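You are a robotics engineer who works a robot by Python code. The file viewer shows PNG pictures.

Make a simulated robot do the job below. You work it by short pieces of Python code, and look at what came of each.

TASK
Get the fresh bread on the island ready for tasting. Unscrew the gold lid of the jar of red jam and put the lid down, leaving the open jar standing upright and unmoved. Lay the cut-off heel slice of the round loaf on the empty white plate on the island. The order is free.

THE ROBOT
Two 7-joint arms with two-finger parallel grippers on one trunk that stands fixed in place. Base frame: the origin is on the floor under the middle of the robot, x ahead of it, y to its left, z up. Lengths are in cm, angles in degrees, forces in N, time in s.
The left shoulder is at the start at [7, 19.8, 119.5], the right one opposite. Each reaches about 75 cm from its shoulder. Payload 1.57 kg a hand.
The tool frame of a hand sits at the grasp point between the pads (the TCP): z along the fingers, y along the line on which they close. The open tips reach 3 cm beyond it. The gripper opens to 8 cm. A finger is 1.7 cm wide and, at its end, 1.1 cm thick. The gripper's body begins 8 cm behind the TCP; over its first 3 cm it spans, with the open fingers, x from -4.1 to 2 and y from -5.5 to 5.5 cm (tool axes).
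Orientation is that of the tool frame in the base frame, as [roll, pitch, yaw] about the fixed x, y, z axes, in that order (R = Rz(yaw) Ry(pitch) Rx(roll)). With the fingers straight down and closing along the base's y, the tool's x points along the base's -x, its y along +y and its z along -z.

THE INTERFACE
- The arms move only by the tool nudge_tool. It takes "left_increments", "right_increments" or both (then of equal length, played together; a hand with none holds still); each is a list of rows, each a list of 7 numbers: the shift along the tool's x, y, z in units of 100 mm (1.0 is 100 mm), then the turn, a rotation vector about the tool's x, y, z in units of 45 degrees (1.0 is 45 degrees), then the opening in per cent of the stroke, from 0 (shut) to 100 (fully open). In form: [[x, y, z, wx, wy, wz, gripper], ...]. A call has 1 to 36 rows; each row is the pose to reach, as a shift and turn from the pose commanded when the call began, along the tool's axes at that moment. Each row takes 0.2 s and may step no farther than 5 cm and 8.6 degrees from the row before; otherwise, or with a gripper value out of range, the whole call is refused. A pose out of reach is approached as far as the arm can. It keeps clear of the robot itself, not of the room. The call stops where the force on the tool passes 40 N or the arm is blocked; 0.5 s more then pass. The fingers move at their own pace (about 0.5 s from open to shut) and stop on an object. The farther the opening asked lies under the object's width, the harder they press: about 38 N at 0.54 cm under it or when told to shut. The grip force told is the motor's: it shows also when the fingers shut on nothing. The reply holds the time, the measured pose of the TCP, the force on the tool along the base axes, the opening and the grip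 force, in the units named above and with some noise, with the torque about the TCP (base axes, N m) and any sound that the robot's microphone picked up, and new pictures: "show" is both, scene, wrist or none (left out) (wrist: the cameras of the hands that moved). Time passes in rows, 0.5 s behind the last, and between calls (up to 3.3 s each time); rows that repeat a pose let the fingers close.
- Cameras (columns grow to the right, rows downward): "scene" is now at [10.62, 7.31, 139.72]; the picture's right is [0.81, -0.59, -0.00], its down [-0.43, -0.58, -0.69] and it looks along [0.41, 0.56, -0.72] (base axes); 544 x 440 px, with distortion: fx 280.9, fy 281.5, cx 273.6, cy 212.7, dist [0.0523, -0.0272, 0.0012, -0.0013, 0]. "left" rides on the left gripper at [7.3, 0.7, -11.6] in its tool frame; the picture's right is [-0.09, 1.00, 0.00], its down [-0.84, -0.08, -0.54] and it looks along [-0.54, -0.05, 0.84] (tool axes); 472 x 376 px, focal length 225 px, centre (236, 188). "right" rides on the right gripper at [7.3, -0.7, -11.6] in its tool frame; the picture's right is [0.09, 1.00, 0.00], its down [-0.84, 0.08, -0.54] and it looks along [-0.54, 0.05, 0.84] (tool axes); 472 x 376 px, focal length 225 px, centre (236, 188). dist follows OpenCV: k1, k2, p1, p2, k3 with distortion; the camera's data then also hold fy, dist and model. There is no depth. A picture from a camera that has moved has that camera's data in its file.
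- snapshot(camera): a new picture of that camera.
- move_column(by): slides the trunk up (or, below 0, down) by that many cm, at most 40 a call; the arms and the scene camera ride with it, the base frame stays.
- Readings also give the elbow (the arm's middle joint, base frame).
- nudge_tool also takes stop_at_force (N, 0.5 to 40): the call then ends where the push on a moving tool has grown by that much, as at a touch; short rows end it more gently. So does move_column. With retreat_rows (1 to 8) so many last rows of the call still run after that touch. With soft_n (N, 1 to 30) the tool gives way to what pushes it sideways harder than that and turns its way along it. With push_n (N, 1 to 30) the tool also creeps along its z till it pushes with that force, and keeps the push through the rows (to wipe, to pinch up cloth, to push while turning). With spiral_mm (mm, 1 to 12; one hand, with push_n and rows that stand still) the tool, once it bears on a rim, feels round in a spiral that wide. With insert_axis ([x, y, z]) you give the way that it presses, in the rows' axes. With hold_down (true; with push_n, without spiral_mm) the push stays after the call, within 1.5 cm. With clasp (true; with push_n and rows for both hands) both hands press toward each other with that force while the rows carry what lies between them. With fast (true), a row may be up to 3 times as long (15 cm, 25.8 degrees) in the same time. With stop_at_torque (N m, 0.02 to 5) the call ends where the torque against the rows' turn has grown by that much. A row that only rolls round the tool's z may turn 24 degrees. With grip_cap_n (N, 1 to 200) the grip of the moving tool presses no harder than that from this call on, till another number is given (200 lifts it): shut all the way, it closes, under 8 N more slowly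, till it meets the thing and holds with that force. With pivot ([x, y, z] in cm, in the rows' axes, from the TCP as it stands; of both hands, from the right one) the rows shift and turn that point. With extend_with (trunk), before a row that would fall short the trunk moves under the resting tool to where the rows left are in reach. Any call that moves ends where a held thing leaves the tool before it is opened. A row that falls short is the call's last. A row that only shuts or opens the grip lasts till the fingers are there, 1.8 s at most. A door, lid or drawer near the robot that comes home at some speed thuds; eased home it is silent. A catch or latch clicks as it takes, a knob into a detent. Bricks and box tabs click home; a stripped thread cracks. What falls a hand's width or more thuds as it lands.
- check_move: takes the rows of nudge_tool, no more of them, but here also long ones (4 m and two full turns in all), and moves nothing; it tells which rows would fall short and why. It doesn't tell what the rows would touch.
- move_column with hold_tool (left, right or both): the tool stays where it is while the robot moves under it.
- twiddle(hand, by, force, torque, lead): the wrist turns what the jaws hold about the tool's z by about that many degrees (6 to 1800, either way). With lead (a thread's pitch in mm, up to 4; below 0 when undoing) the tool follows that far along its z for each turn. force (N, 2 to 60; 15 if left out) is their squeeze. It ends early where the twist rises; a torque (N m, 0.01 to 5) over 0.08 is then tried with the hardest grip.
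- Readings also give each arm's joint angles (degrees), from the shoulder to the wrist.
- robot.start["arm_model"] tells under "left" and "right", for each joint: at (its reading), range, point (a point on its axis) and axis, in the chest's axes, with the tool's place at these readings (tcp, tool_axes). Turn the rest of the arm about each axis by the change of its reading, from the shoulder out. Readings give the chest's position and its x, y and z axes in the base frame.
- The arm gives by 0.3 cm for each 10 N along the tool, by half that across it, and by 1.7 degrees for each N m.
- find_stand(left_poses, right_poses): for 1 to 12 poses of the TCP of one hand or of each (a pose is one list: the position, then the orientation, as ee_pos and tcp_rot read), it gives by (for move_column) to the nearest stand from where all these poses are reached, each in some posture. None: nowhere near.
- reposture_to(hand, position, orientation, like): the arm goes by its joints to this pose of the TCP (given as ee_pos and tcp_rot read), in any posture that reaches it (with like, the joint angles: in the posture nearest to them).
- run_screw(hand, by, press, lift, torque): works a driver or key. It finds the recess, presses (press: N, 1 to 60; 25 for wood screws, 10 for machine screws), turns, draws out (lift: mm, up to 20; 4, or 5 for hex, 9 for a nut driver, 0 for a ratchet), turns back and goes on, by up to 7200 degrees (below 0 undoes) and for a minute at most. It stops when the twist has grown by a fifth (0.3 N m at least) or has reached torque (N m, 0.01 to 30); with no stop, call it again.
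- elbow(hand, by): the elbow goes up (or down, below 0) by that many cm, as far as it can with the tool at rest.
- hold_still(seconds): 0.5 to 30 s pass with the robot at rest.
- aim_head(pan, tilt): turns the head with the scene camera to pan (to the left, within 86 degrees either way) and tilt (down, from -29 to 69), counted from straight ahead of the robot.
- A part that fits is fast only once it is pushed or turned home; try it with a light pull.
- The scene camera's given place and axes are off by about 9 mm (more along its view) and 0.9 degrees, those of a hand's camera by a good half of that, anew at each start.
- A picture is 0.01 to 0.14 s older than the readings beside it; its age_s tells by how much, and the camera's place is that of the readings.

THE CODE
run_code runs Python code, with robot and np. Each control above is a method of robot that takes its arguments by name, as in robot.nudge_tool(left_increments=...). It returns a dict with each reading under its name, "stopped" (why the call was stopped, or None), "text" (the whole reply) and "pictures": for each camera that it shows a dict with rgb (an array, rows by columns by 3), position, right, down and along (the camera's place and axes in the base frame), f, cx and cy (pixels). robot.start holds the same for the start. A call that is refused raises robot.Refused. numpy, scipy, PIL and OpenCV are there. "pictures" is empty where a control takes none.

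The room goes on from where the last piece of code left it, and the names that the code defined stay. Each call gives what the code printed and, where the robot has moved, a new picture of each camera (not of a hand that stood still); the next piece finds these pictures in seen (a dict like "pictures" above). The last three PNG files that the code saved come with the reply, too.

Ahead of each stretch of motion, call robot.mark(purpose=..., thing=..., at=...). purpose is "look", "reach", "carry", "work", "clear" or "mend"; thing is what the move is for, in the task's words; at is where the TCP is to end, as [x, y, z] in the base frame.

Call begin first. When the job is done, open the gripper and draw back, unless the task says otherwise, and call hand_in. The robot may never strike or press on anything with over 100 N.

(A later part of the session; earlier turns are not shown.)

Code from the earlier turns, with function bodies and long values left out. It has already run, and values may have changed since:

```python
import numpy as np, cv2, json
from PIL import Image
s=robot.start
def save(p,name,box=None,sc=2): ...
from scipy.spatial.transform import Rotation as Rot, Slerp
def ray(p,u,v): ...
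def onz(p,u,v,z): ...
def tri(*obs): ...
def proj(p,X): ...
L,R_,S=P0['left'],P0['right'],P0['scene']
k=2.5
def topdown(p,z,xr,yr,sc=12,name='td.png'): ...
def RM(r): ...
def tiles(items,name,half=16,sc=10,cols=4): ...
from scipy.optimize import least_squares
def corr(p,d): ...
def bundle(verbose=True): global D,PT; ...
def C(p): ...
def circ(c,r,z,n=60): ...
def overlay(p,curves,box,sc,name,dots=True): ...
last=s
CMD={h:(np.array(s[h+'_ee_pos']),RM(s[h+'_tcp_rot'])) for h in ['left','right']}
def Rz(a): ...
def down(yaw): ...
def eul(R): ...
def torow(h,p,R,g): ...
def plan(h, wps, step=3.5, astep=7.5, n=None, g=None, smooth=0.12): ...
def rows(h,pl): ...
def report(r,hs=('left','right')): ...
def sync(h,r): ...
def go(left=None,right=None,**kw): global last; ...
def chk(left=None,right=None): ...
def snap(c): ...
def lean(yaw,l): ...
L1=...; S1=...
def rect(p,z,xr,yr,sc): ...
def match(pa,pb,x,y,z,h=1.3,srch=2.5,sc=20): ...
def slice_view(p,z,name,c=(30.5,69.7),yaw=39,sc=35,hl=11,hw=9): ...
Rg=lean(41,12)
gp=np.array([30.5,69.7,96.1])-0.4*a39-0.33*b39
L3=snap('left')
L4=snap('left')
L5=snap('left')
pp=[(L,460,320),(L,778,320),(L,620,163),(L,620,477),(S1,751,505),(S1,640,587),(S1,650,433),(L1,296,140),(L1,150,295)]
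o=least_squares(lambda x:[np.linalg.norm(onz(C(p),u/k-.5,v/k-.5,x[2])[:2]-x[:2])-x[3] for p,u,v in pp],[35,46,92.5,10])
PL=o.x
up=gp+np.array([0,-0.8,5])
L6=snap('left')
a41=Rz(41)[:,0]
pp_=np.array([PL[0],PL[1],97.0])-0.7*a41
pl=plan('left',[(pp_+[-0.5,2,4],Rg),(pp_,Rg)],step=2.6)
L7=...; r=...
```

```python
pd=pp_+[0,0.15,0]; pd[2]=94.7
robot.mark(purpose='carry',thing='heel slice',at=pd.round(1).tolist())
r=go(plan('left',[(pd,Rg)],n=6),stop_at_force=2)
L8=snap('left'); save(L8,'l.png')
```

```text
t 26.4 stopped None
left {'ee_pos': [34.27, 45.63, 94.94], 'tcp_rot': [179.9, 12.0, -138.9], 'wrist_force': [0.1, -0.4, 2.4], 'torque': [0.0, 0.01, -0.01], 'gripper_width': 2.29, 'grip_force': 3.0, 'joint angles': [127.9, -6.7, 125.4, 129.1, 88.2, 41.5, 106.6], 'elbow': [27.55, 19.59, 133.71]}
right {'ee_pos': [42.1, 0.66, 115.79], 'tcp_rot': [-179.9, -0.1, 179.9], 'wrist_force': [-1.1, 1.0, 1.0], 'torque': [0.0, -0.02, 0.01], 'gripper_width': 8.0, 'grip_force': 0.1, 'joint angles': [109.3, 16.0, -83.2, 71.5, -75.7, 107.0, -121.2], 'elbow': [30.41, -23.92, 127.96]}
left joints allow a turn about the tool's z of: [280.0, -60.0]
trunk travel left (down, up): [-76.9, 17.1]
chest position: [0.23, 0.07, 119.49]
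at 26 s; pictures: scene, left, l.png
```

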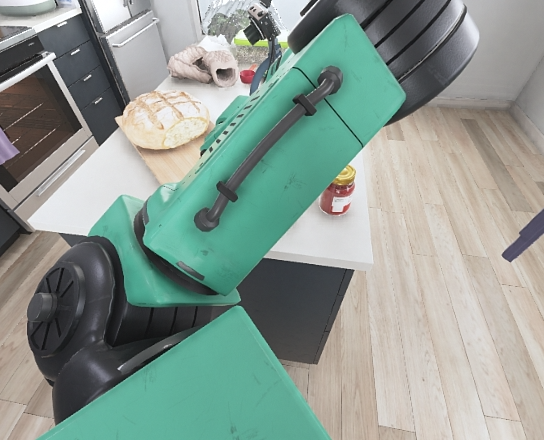

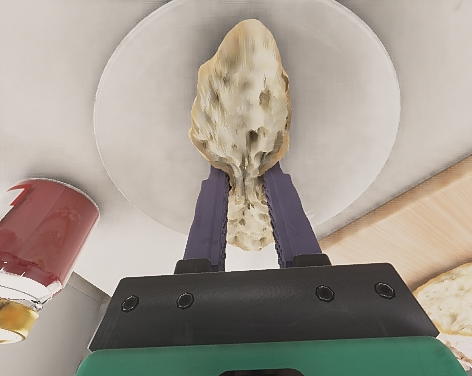

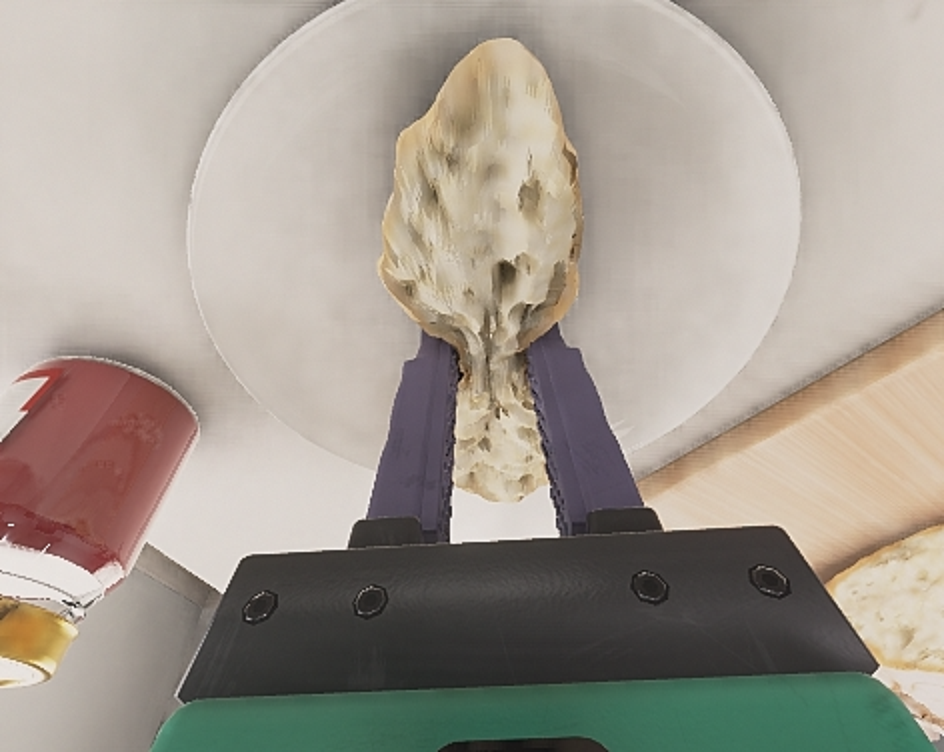

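```python
AM=s['arm_model']
def fk(h,q,chest=np.array([0.27,0.1,119.5]),pts=False):
    m=AM[h];T=np.eye(4);out=[]
    for i in range(7):
        a=np.array(m['axis'][i]);a/=np.linalg.norm(a);p=np.array(m['point'][i])
        out.append(T[:3,:3]@p+T[:3,3]+chest)
        R=Rot.from_rotvec(a*np.radians(q[i]-m['at'][i])).as_matrix();A=np.eye(4);A[:3,:3]=R;A[:3,3]=p-R@p;T=T@A
    p=T[:3,:3]@m['tcp']+T[:3,3]+chest;R=T[:3,:3]@np.array(m['tool_axes']).T
    return (p,R,np.array(out)) if pts else (p,R)
def ik(h,p,R,q0,dz=0):
    lo,hi=np.array(AM[h]['range']).T;ch=np.array([0.27,0.1,119.5+dz])
    def f(q):
        a,B=fk(h,q,ch);return np.concatenate([a-p,np.degrees(Rot.from_matrix(R.T@B).as_rotvec())*.5,(q-q0)*.004])
    o=least_squares(f,np.clip(q0,lo+1,hi-1),bounds=(lo,hi));return o.x,np.abs(o.fun[:6]).max()
print(fk('left',last['left_joint angles'])[0],last['left_ee_pos'])
def side(yaw,pitch): return lean(yaw,90-pitch)@Rz(180)
for yaw in (45,55,65,75):
    q,e=ik('right',np.array([49.8,35.2,95]),side(yaw,12),np.array([70,-10,-70,50,-70,0,60.])); print(yaw,q.round(),round(e,2),fk('right',q,pts=True)[2][[3,5]].round())
J=(49.7,35.3)
cs=[circ(J,2.95,101.2),circ(J,2.95,99.7),circ(J,3.5,97.5),circ(J,3.5,91)]
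overlay(L7,cs,(0,140,140,330),5,'l.png');overlay(R_,cs,(372,110,472,230),7,'r.png');overlay(S1,cs,(300,150,380,230),10,'s.png')
```

```text
[34.14025652 45.54089547 95.2222095 ] [34.27, 45.63, 94.94]
45 [  56.  -23. -103.   39.  -41.  -25.  -63.] 1.79 [[ 25.  -8. 107.]
 [ 35.  19. 100.]]
55 [  56.  -23.  -72.   38. -164.    6.   31.] 0.83 [[ 26.  -8. 108.]
 [ 38.  17. 100.]]
65 [  70.  -23.  -96.   36. -164.   -4.   61.] 1.06 [[ 27.  -8. 112.]
 [ 40.  16. 100.]]
75 [  75.  -23. -105.   33. -164.  -16.   70.] 1.81 [[ 28.  -8. 113.]
 [ 43.  14. 100.]]
at 26 s; pictures: l.png, r.png, s.png
```

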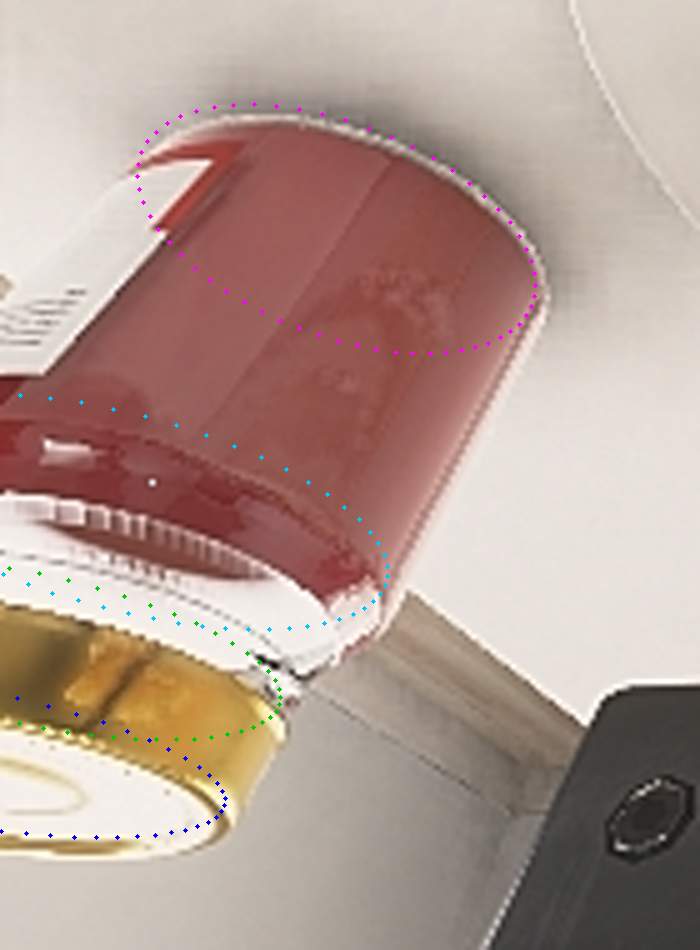

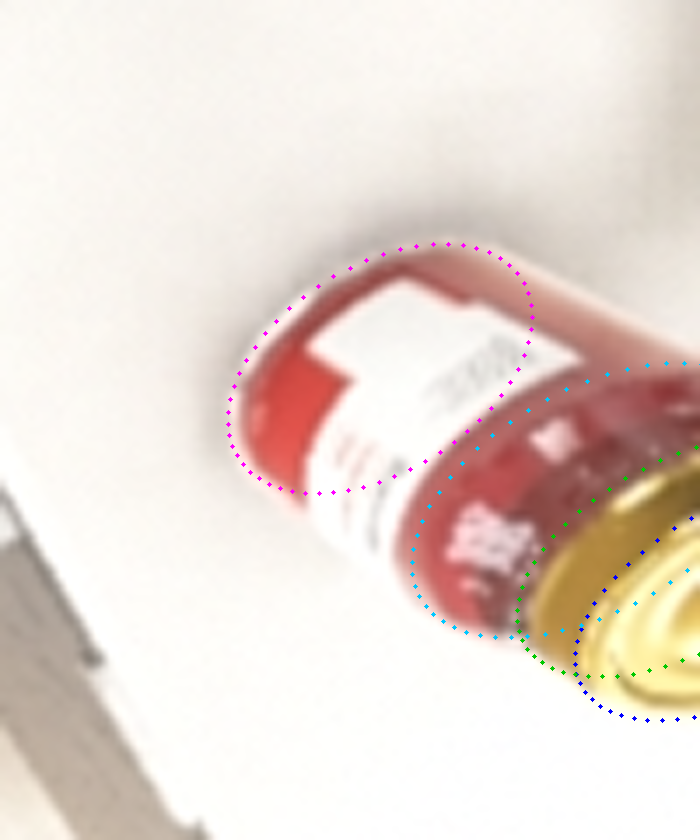

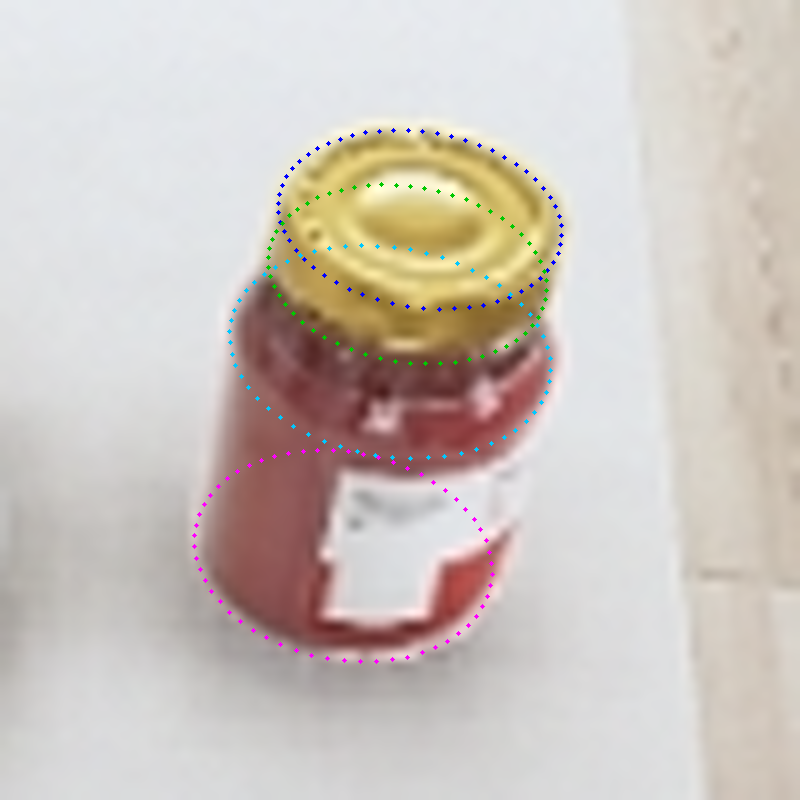

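```python
J=np.array([49.75,35.4])
def ikm(h,p,R,q0,dz=0):
    lo,hi=np.array(AM[h]['range']).T;ch=np.array([0.27,0.1,119.5+dz])
    def f(q):
        a,B=fk(h,q,ch);m=np.minimum(q-lo,hi-q)
        return np.concatenate([a-p,np.degrees(Rot.from_matrix(R.T@B).as_rotvec())*.5,(q-q0)*.0005,np.maximum(0,15-m)*.01])
    o=least_squares(f,np.clip(q0,lo+1,hi-1),bounds=(lo,hi));return o.x,np.abs(o.fun[:6]).max()
for dz in (-5,-10,-15):
  for yaw in (45,55,65):
    for pit in (12,):
        q,e=ikm('right',np.array([*J,95]),side(yaw,pit),np.array([70,-15,-80,50,-80,-20,-20.]),dz); print(dz,yaw,pit,q.round(),round(e,2),fk('right',q,np.array([.27,.1,119.5+dz]),pts=True)[2][[3,5]].round().tolist())
  for yaw in (-90,0,40):
    q,e=ikm('left',np.array([*J,108]),down(yaw),np.array(last['left_joint angles']),dz); print('  L',yaw,q.round(),round(e,2))
print(robot.find_stand(left_poses=[[*J,z,*eul(down(0))] for z in (103,108)],right_poses=[[*J,95,*eul(side(55,12))]])['text'])
```

```text
-5 45 12 [  63.  -23. -104.   47.  -25.  -30.  -74.] 1.02 [[26.0, -8.0, 104.0], [35.0, 20.0, 100.0]]
-5 55 12 [  64.  -23. -100.   38.  -46.  -12.  -57.] 0.14 [[26.0, -8.0, 104.0], [38.0, 18.0, 99.0]]
-5 65 12 [  53.  -23.  -82.   44.    4.   -4. -133.] 0.12 [[25.0, -8.0, 102.0], [41.0, 17.0, 99.0]]
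  L -90 [136.  -8. 126.  77.  39.  81.  40.] 0.0
  L 0 [136.  -8. 125.  77.  40.  81. 130.] 0.0
  L 40 [127. -15. 112.  80.  53.  88. 163.] 0.0
-10 45 12 [  71.  -23. -104.   53.  -12.  -34.  -81.] 0.39 [[28.0, -8.0, 102.0], [35.0, 20.0, 99.0]]
-10 55 12 [  72.  -20. -104.   51.  -18.  -19.  -76.] 0.0 [[28.0, -9.0, 102.0], [38.0, 19.0, 99.0]]
-10 65 12 [ 67. -19. -94.  45. -24.  -2. -83.] 0.0 [[28.0, -9.0, 101.0], [41.0, 17.0, 99.0]]
  L -90 [136.  -8. 119.  69.  41.  91.  41.] 0.0
  L 0 [135.  -8. 119.  69.  42.  91. 130.] 0.0
  L 40 [122. -15.  97.  73.  61. 101. 162.] 0.0
-15 45 12 [  80.  -23. -104.   58.    0.  -37.  -84.] 0.02 [[28.0, -8.0, 100.0], [35.0, 21.0, 99.0]]
-15 55 12 [  81.  -18. -104.   59.   -2.  -23.  -84.] 0.0 [[29.0, -9.0, 100.0], [38.0, 19.0, 99.0]]
-15 65 12 [  82.  -17. -103.   50.  -22.   -3.  -66.] 0.0 [[30.0, -10.0, 101.0], [41.0, 17.0, 99.0]]
  L -90 [136.  -4. 116.  57.  40. 100.  44.] 0.0
  L 0 [136.  -4. 115.  57.  41. 100. 133.] 0.0
  L 40 [127.  -9.  97.  60.  58. 107. 166.] 0.0
by: -10.0
at 26 s; pictures: scene
```

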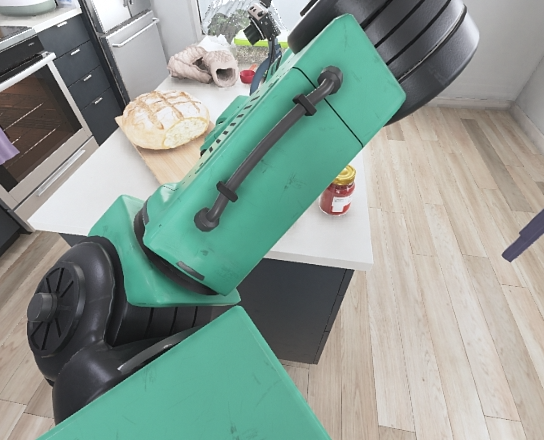

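```python
p0=CMD['left'][0]
pu=p0-6.5*Rg[:,2]
robot.mark(purpose='clear',thing='heel slice',at=pu.round(1).tolist())
pl=[(p0+[0,0,.1],Rg,55),(p0+[0,0,.2],Rg,80),(p0+[0,0,.35],Rg,90),(p0+[0,0,.5],Rg,90)]+[(p0-d*Rg[:,2],Rg,100) for d in (1.2,2.6,4.3,5.7,6.5)]
r=go(pl,grip_cap_n=200)
L9=snap('left'); save(L9,'l.png')
Rs_=side(55,12); gj=np.array([*J,94.8])
prer=gj-9*Rs_[:,2]+[0,0,11]
sl=Slerp([0,1],Rot.from_matrix([Rg,down(-90)]))
plL=plan('left',[((40,41.5,107),sl(.45).as_matrix()),((*J,107.5),down(-90))],n=21)
plR=plan('right',[(prer,Rs_)],n=21)
print(prer); chk(plL,plR)
```

```text
t 29.2 stopped None
left {'ee_pos': [33.13, 44.86, 101.11], 'tcp_rot': [179.9, 12.2, -138.7], 'wrist_force': [0.1, 1.1, -0.2], 'torque': [-0.03, 0.0, -0.01], 'gripper_width': 8.02, 'grip_force': 0.1, 'joint angles': [134.0, -14.8, 115.8, 132.9, 75.5, 49.5, 113.7], 'elbow': [25.7, 15.83, 135.74]}
right {'ee_pos': [42.1, 0.66, 115.79], 'tcp_rot': [-179.9, -0.1, 179.9], 'wrist_force': [0.3, -0.2, 0.5], 'torque': [-0.03, 0.04, -0.02], 'gripper_width': 8.0, 'grip_force': 0.0, 'joint angles': [109.3, 16.0, -83.2, 71.5, -75.7, 107.0, -121.2], 'elbow': [30.41, -23.92, 127.96]}
left joints allow a turn about the tool's z of: [340.0, -60.0]
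trunk travel left (down, up): [-76.9, 17.1]
chest position: [0.23, 0.07, 119.49]
[ 44.70061826  28.18873554 107.67120522]
every row is in reach
at 29 s; pictures: scene, left, l.png
```

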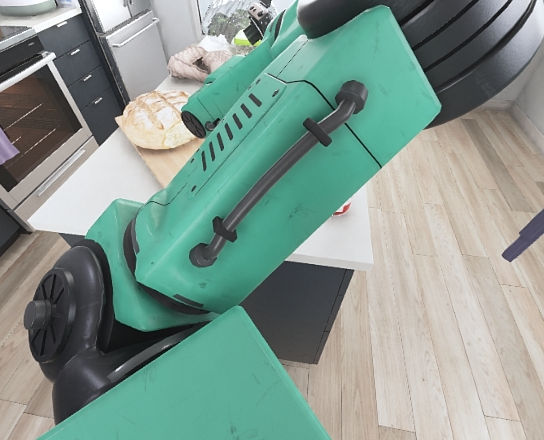

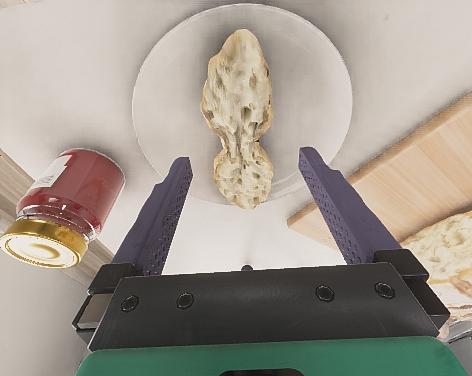

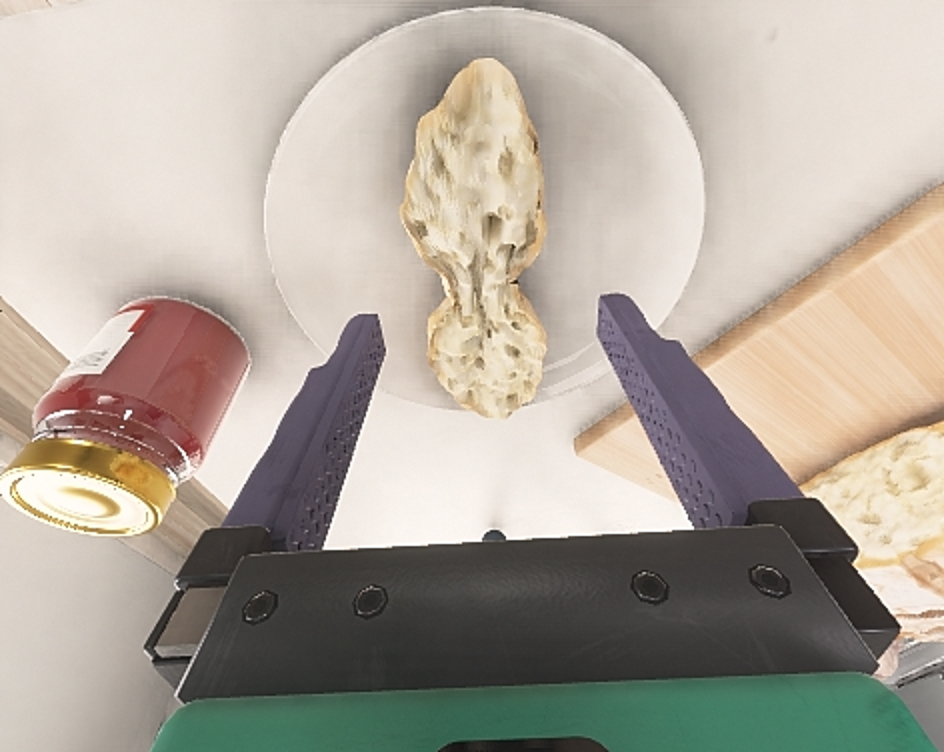

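```python
for u,v in [(503,417),(487,58)]:
    x=onz(C(L9),u/2-.5,v/2-.5,94.2); print(x, np.linalg.norm(x[:2]-PL[:2]))
prer=gj-13*Rs_[:,2]+[0,0,11]
plR=plan('right',[(prer,Rs_)],n=21)
r=robot.check_move(left_increments=rows('left',plL),right_increments=rows('right',plR)); print(r['text'])
if 'short' not in r['text']:
    robot.mark(purpose='reach',thing='jar of red jam',at=[*J.round(1).tolist(),107.5])
    r=go(plL,plR)
```

```text
[41.54149521 52.51853099 94.2       ] 9.332501495602807
[27.90424595 40.86234144 94.2       ] 8.647511301637744
every row is in reach
t 34.5 stopped None
left {'ee_pos': [49.69, 35.44, 107.61], 'tcp_rot': [179.9, 0.0, 90.2], 'wrist_force': [0.5, 0.3, -0.1], 'torque': [0.0, -0.03, 0.01], 'gripper_width': 8.02, 'grip_force': 0.1, 'joint angles': [134.1, -8.3, 129.8, 84.4, 40.6, 71.5, 38.7], 'elbow': [26.33, 18.07, 135.56]}
right {'ee_pos': [42.25, 24.91, 108.55], 'tcp_rot': [179.8, -77.9, 55.2], 'wrist_force': [0.3, -1.0, 0.1], 'torque': [-0.02, -0.02, -0.01], 'gripper_width': 8.0, 'grip_force': 0.1, 'joint angles': [62.8, 8.2, -71.2, 103.5, -162.1, 44.0, 45.7], 'elbow': [29.7, -20.82, 108.56]}
left joints allow a turn about the tool's z of: [220.0, -140.0]
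right joints allow a turn about the tool's z of: [100.0, -250.0]
trunk travel left (down, up): [-76.9, 17.1]
chest position: [0.42, 0.1, 119.53]
at 35 s; pictures: scene, right, left
```

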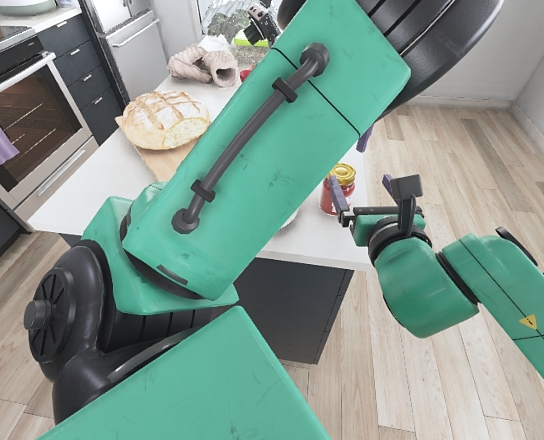

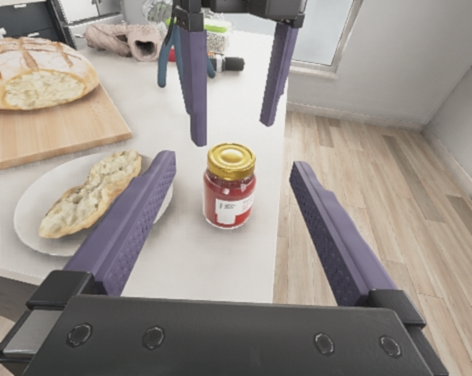

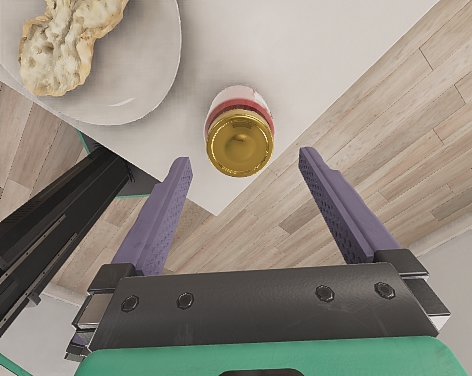

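```python
L10=snap('left');R10=snap('right');S10=snap('scene')
for yaw in (55,60,65,70):
  for pit in (12,18):
    q,e=ikm('right',gj,side(yaw,pit),np.array(last['right_joint angles']),-11); print(yaw,pit,q.round(),round(e,2),fk('right',q,np.array([.27,.1,108.5]),pts=True)[2][[3,5]].round().tolist())
chk(right=plan('right',[(gj+[0,0,11],Rs_)]))
cs=[circ(J,2.95,101.4),circ(J,2.95,100),circ(J,3.55,97.5),circ(J,3.55,91)]
overlay(L10,cs,(190,70,290,190),8,'l.png');overlay(R10,cs,(180,130,280,240),8,'r.png');overlay(L9,cs,(0,140,140,280),6,'s.png')
```

```text
55 12 [  71.  -20.  -76.   49. -153.   19.   37.] 0.0 [[29.0, -9.0, 102.0], [38.0, 19.0, 99.0]]
55 18 [  76.  -22.  -79.   45. -137.   23.   28.] 0.0 [[29.0, -8.0, 104.0], [38.0, 19.0, 101.0]]
60 12 [  74.  -20.  -84.   43. -122.    9.   14.] 0.0 [[29.0, -9.0, 103.0], [39.0, 18.0, 99.0]]
60 18 [  76.  -21.  -83.   41. -112.   16.    4.] 0.0 [[29.0, -8.0, 104.0], [40.0, 18.0, 101.0]]
65 12 [  95.  -23. -108.   47. -152.    2.   80.] 0.18 [[29.0, -8.0, 109.0], [41.0, 17.0, 99.0]]
65 18 [ 76. -21. -90.  38. -74.  12. -30.] 0.0 [[29.0, -8.0, 103.0], [41.0, 17.0, 101.0]]
70 12 [ 69. -19. -93.  43. -19.   5. -89.] 0.0 [[28.0, -9.0, 100.0], [43.0, 16.0, 99.0]]
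70 18 [  77.  -21. -100.   38.  -35.   11.  -62.] 0.0 [[29.0, -8.0, 103.0], [43.0, 17.0, 101.0]]
every row is in reach
at 35 s; pictures: scene, l.png, r.png, s.png
```

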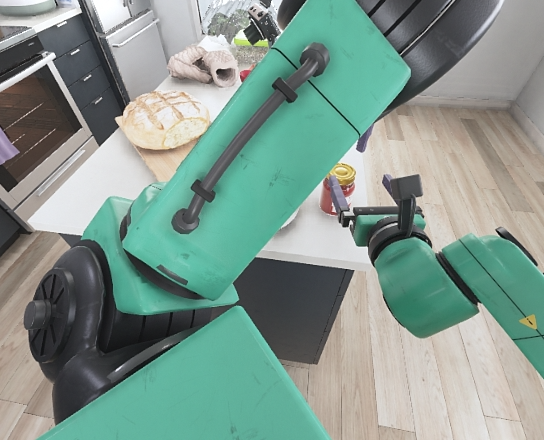

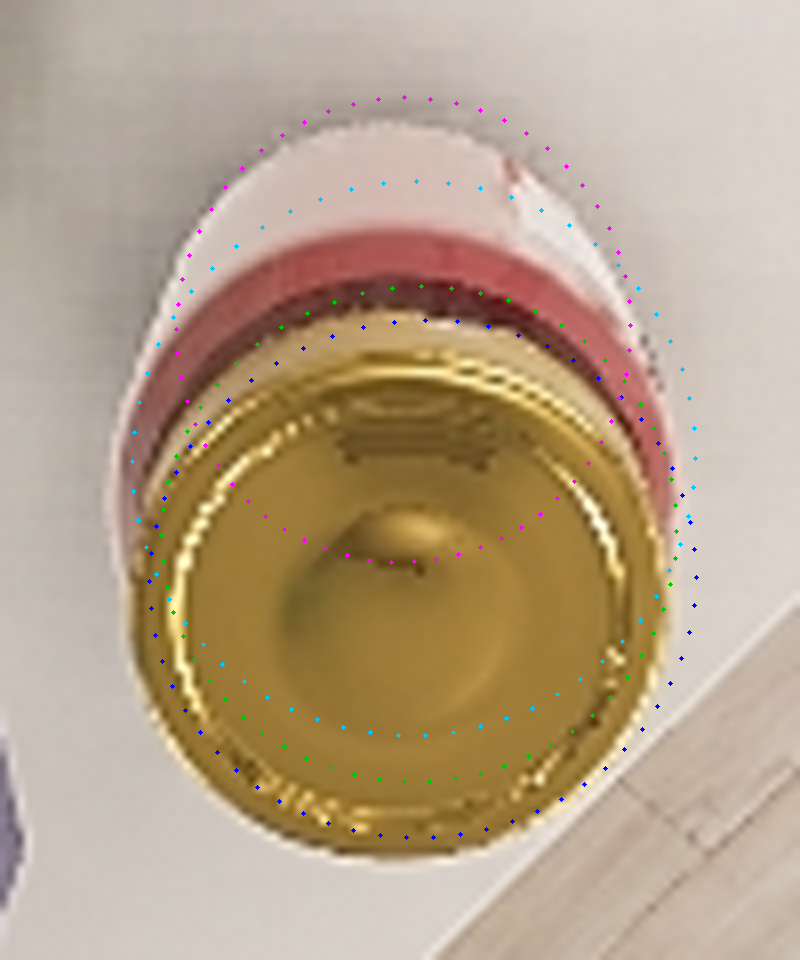

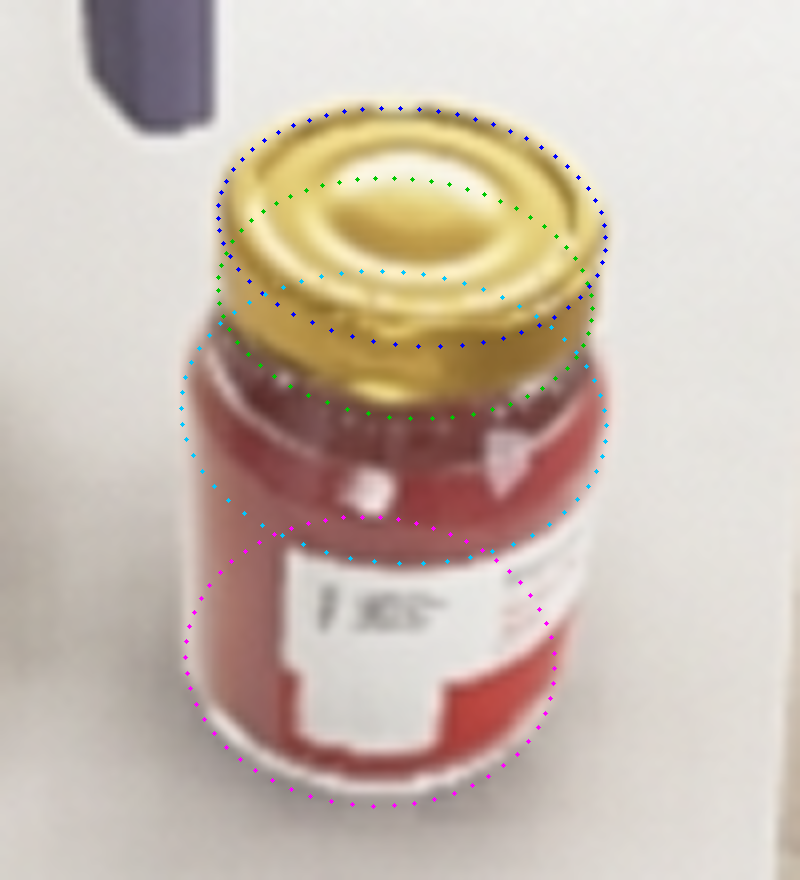

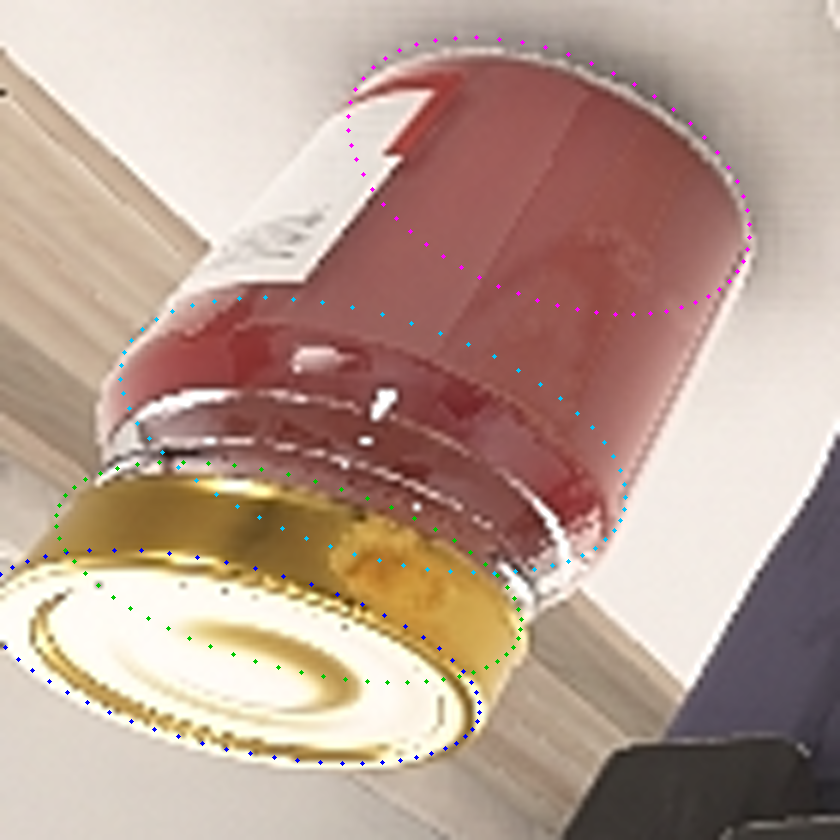

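```python
robot.mark(purpose='reach',thing='jar of red jam',at=(prer-[0,0,11]).round(1).tolist())
r=robot.move_column(by=-11,hold_tool='left'); last=r; report(r)
CMD['right']=(CMD['right'][0]-[0,0,11],CMD['right'][1]); print(CMD['right'][0],CMD['left'][0])
L11=snap('left');R11=snap('right');S11=snap('scene')
cs=[circ(J,2.88,101.4),circ(J,2.88,100.1),circ(J,3.55,98),circ(J,3.55,91.2)]
overlay(L11,cs,(190,70,290,190),8,'l.png');overlay(R11,cs,(170,30,290,170),7,'r.png')
```

```text
t 36.7 stopped None
left {'ee_pos': [49.75, 35.57, 107.59], 'tcp_rot': [179.9, -0.1, 90.3], 'wrist_force': [0.1, 0.1, -0.9], 'torque': [-0.02, 0.03, 0.01], 'gripper_width': 8.02, 'grip_force': 0.0, 'joint angles': [139.1, -6.2, 123.6, 68.5, 36.3, 89.8, 43.2], 'elbow': [24.71, 19.54, 126.95]}
right {'ee_pos': [42.23, 25.06, 97.54], 'tcp_rot': [179.8, -77.9, 55.2], 'wrist_force': [-0.5, -0.4, -1.3], 'torque': [-0.03, -0.04, 0.02], 'gripper_width': 8.0, 'grip_force': 0.1, 'joint angles': [63.8, 8.3, -71.8, 103.4, -162.0, 43.9, 46.6], 'elbow': [30.02, -21.0, 98.3]}
trunk travel left (down, up): [-65.9, 28.1]
chest position: [0.2, 0.13, 108.58]
[42.4564486  24.98372911 97.50285198] [ 49.75  35.4  107.5 ]
at 37 s; pictures: scene, right, l.png, r.png
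```

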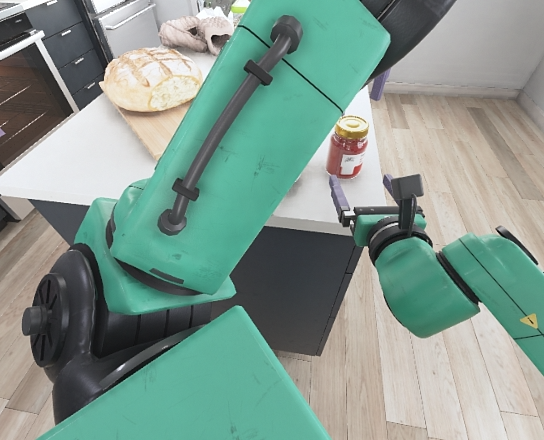

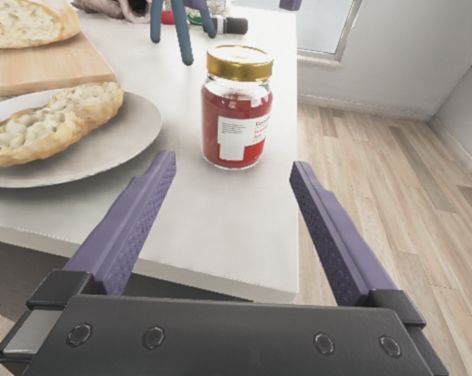

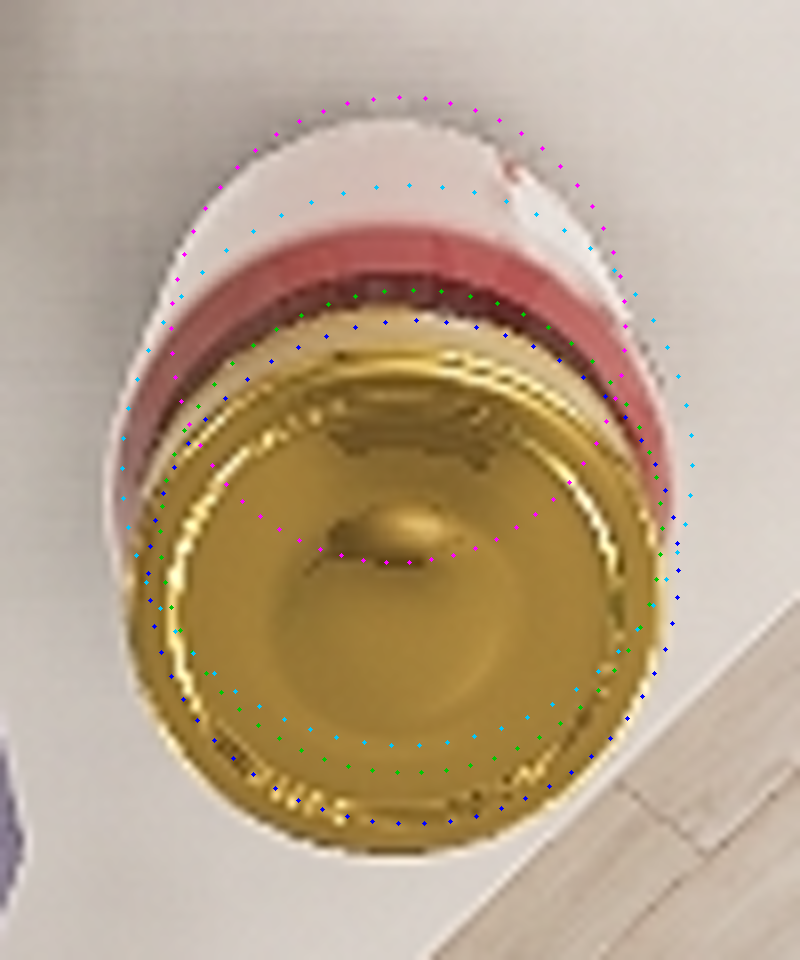

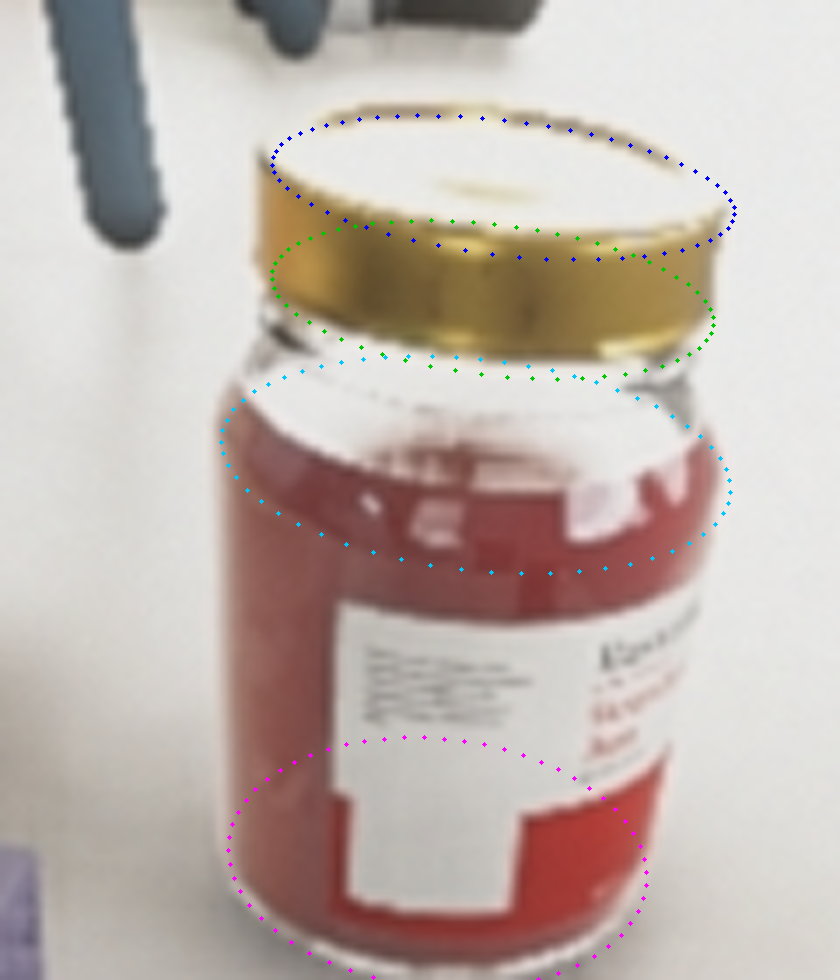

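```python
J=np.array([49.6,35.27]); gj=np.array([*J,94.8])
CMD['right']=(np.array(last['right_ee_pos']),CMD['right'][1])
CMD['left']=(np.array(last['left_ee_pos']),CMD['left'][1])
robot.mark(purpose='reach',thing='jar of red jam',at=gj.round(1).tolist())
r=go(right=plan('right',[(gj-5*Rs_[:,2],Rs_)],step=2.2))
R12=snap('right');L12=snap('left')
cs=[circ(J,2.88,101.55),circ(J,2.88,100.25),circ(J,3.55,94.8),circ(J,3.55,91.2)]
overlay(R12,cs,(130,0,340,220),4,'r.png'); overlay(L12,cs,(150,50,330,230),5,'l.png')
```

```text
t 38.3 stopped None
left {'ee_pos': [49.8, 35.43, 107.65], 'tcp_rot': [179.9, -0.1, 90.2], 'wrist_force': [0.3, 0.3, -0.6], 'torque': [0.01, 0.01, 0.02], 'gripper_width': 8.02, 'grip_force': 0.0, 'joint angles': [139.2, -6.3, 123.6, 68.9, 36.2, 89.6, 43.1], 'elbow': [24.53, 19.21, 126.6]}
right {'ee_pos': [46.7, 31.11, 95.78], 'tcp_rot': [179.6, -78.0, 55.4], 'wrist_force': [-0.9, 0.6, -0.6], 'torque': [0.01, -0.01, -0.01], 'gripper_width': 8.0, 'grip_force': 0.0, 'joint angles': [66.4, -6.3, -73.3, 77.0, -160.7, 32.3, 42.7], 'elbow': [29.83, -14.52, 99.44]}
right joints allow a turn about the tool's z of: [70.0, -250.0]
trunk travel left (down, up): [-65.9, 28.1]
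chest position: [0.2, 0.16, 108.59]
at 38 s; pictures: scene, right, r.png, l.png
```

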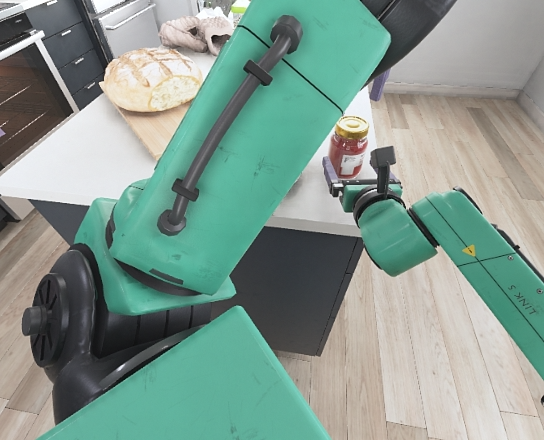

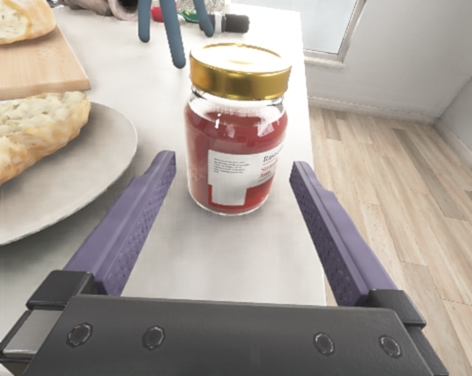

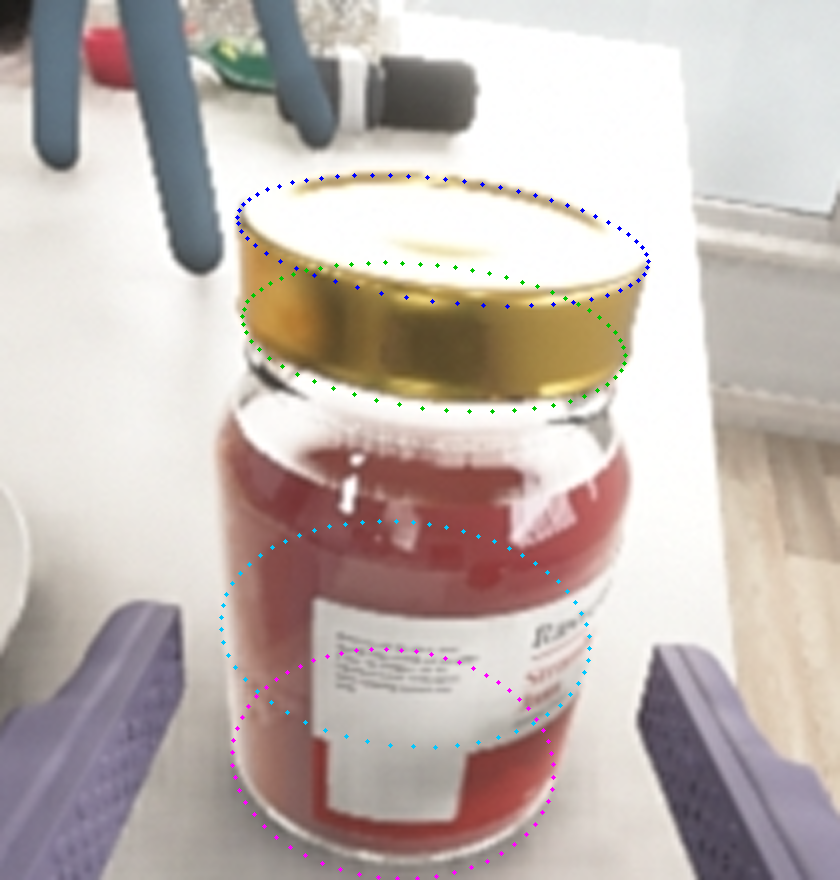

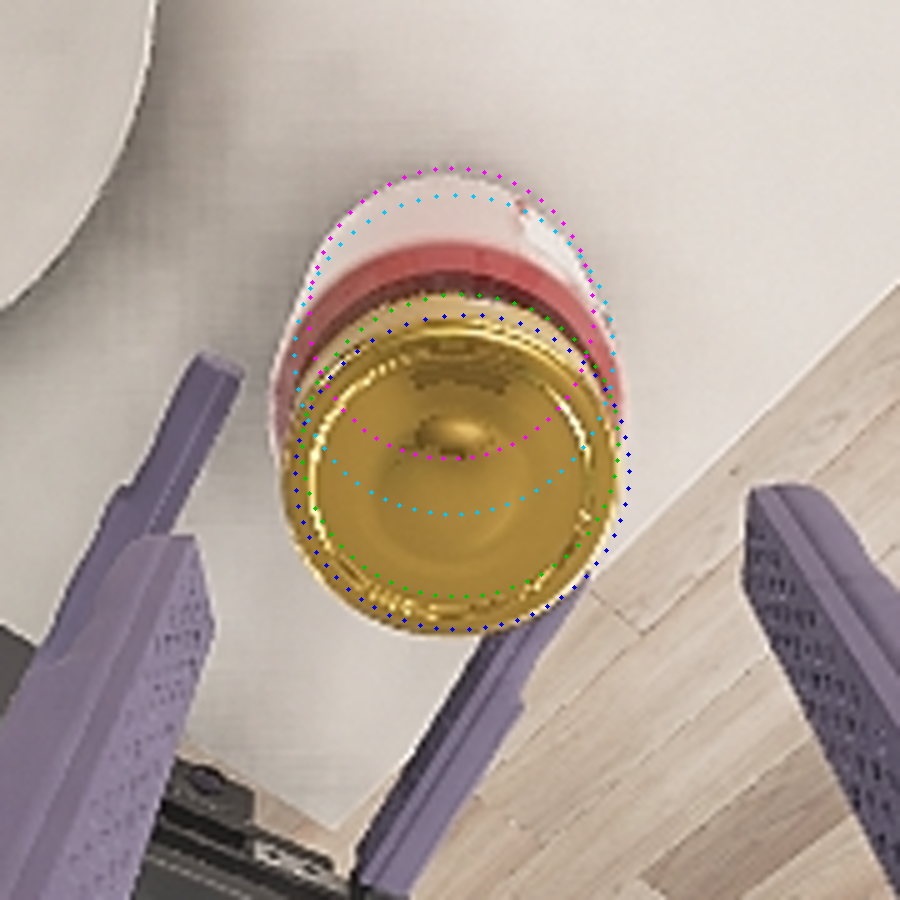

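```python
g2=gj+0.15*Rs_[:,2]
r=go(right=plan('right',[(g2,Rs_)],n=5),stop_at_force=3)
if not r['stopped']:
    r=go(right=[(g2,Rs_,0)])
R13=snap('right');L13=snap('left')
overlay(R13,cs,(110,20,360,280),3.5,'r.png'); overlay(L13,cs,(150,50,330,230),5,'l.png')
```

```text
t 40.8 stopped None
left {'ee_pos': [49.81, 35.44, 107.63], 'tcp_rot': [179.9, -0.1, 90.2], 'wrist_force': [0.0, 0.1, -0.6], 'torque': [-0.01, 0.0, 0.03], 'gripper_width': 8.02, 'grip_force': 0.0, 'joint angles': [139.2, -6.3, 123.6, 68.9, 36.2, 89.6, 43.1], 'elbow': [24.53, 19.21, 126.6]}
right {'ee_pos': [49.65, 35.23, 94.82], 'tcp_rot': [179.7, -77.9, 55.3], 'wrist_force': [0.3, -0.2, 0.2], 'torque': [0.0, -0.01, -0.02], 'gripper_width': 8.0, 'grip_force': 0.1, 'joint angles': [70.7, -18.7, -75.2, 53.1, -155.1, 21.4, 38.5], 'elbow': [28.87, -9.33, 101.84]}
right joints allow a turn about the tool's z of: [30.0, -260.0]
trunk travel left (down, up): [-65.9, 28.1]
chest position: [0.28, 0.26, 108.58]
t 41.7 stopped None
left {'ee_pos': [49.79, 35.43, 107.64], 'tcp_rot': [179.9, 0.0, 90.2], 'wrist_force': [0.7, 0.3, -0.5], 'mean force': [0.04, 0.03, -0.05], 'torque': [0.03, 0.0, 0.01], 'gripper_width': 8.02, 'grip_force': 0.0, 'joint angles': [139.2, -6.3, 123.6, 68.9, 36.3, 89.6, 43.2], 'elbow': [24.53, 19.21, 126.6]}
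right {'ee_pos': [49.64, 35.22, 94.82], 'tcp_rot': [179.5, -77.9, 55.5], 'wrist_force': [-0.8, 0.3, 1.0], 'mean force': [-0.39, 0.7, 0.53], 'torque': [0.08, -0.02, 0.05], 'gripper_width': 7.0, 'grip_force': 38.3, 'joint angles': [70.8, -18.6, -75.4, 53.0, -154.6, 21.2, 38.2], 'elbow': [28.51, -9.27, 101.76]}
right joints allow a turn about the tool's z of: [30.0, -260.0]
trunk travel left (down, up): [-65.9, 28.1]
chest position: [0.26, 0.26, 108.58]
at 42 s; pictures: scene, right, r.png, l.png
```

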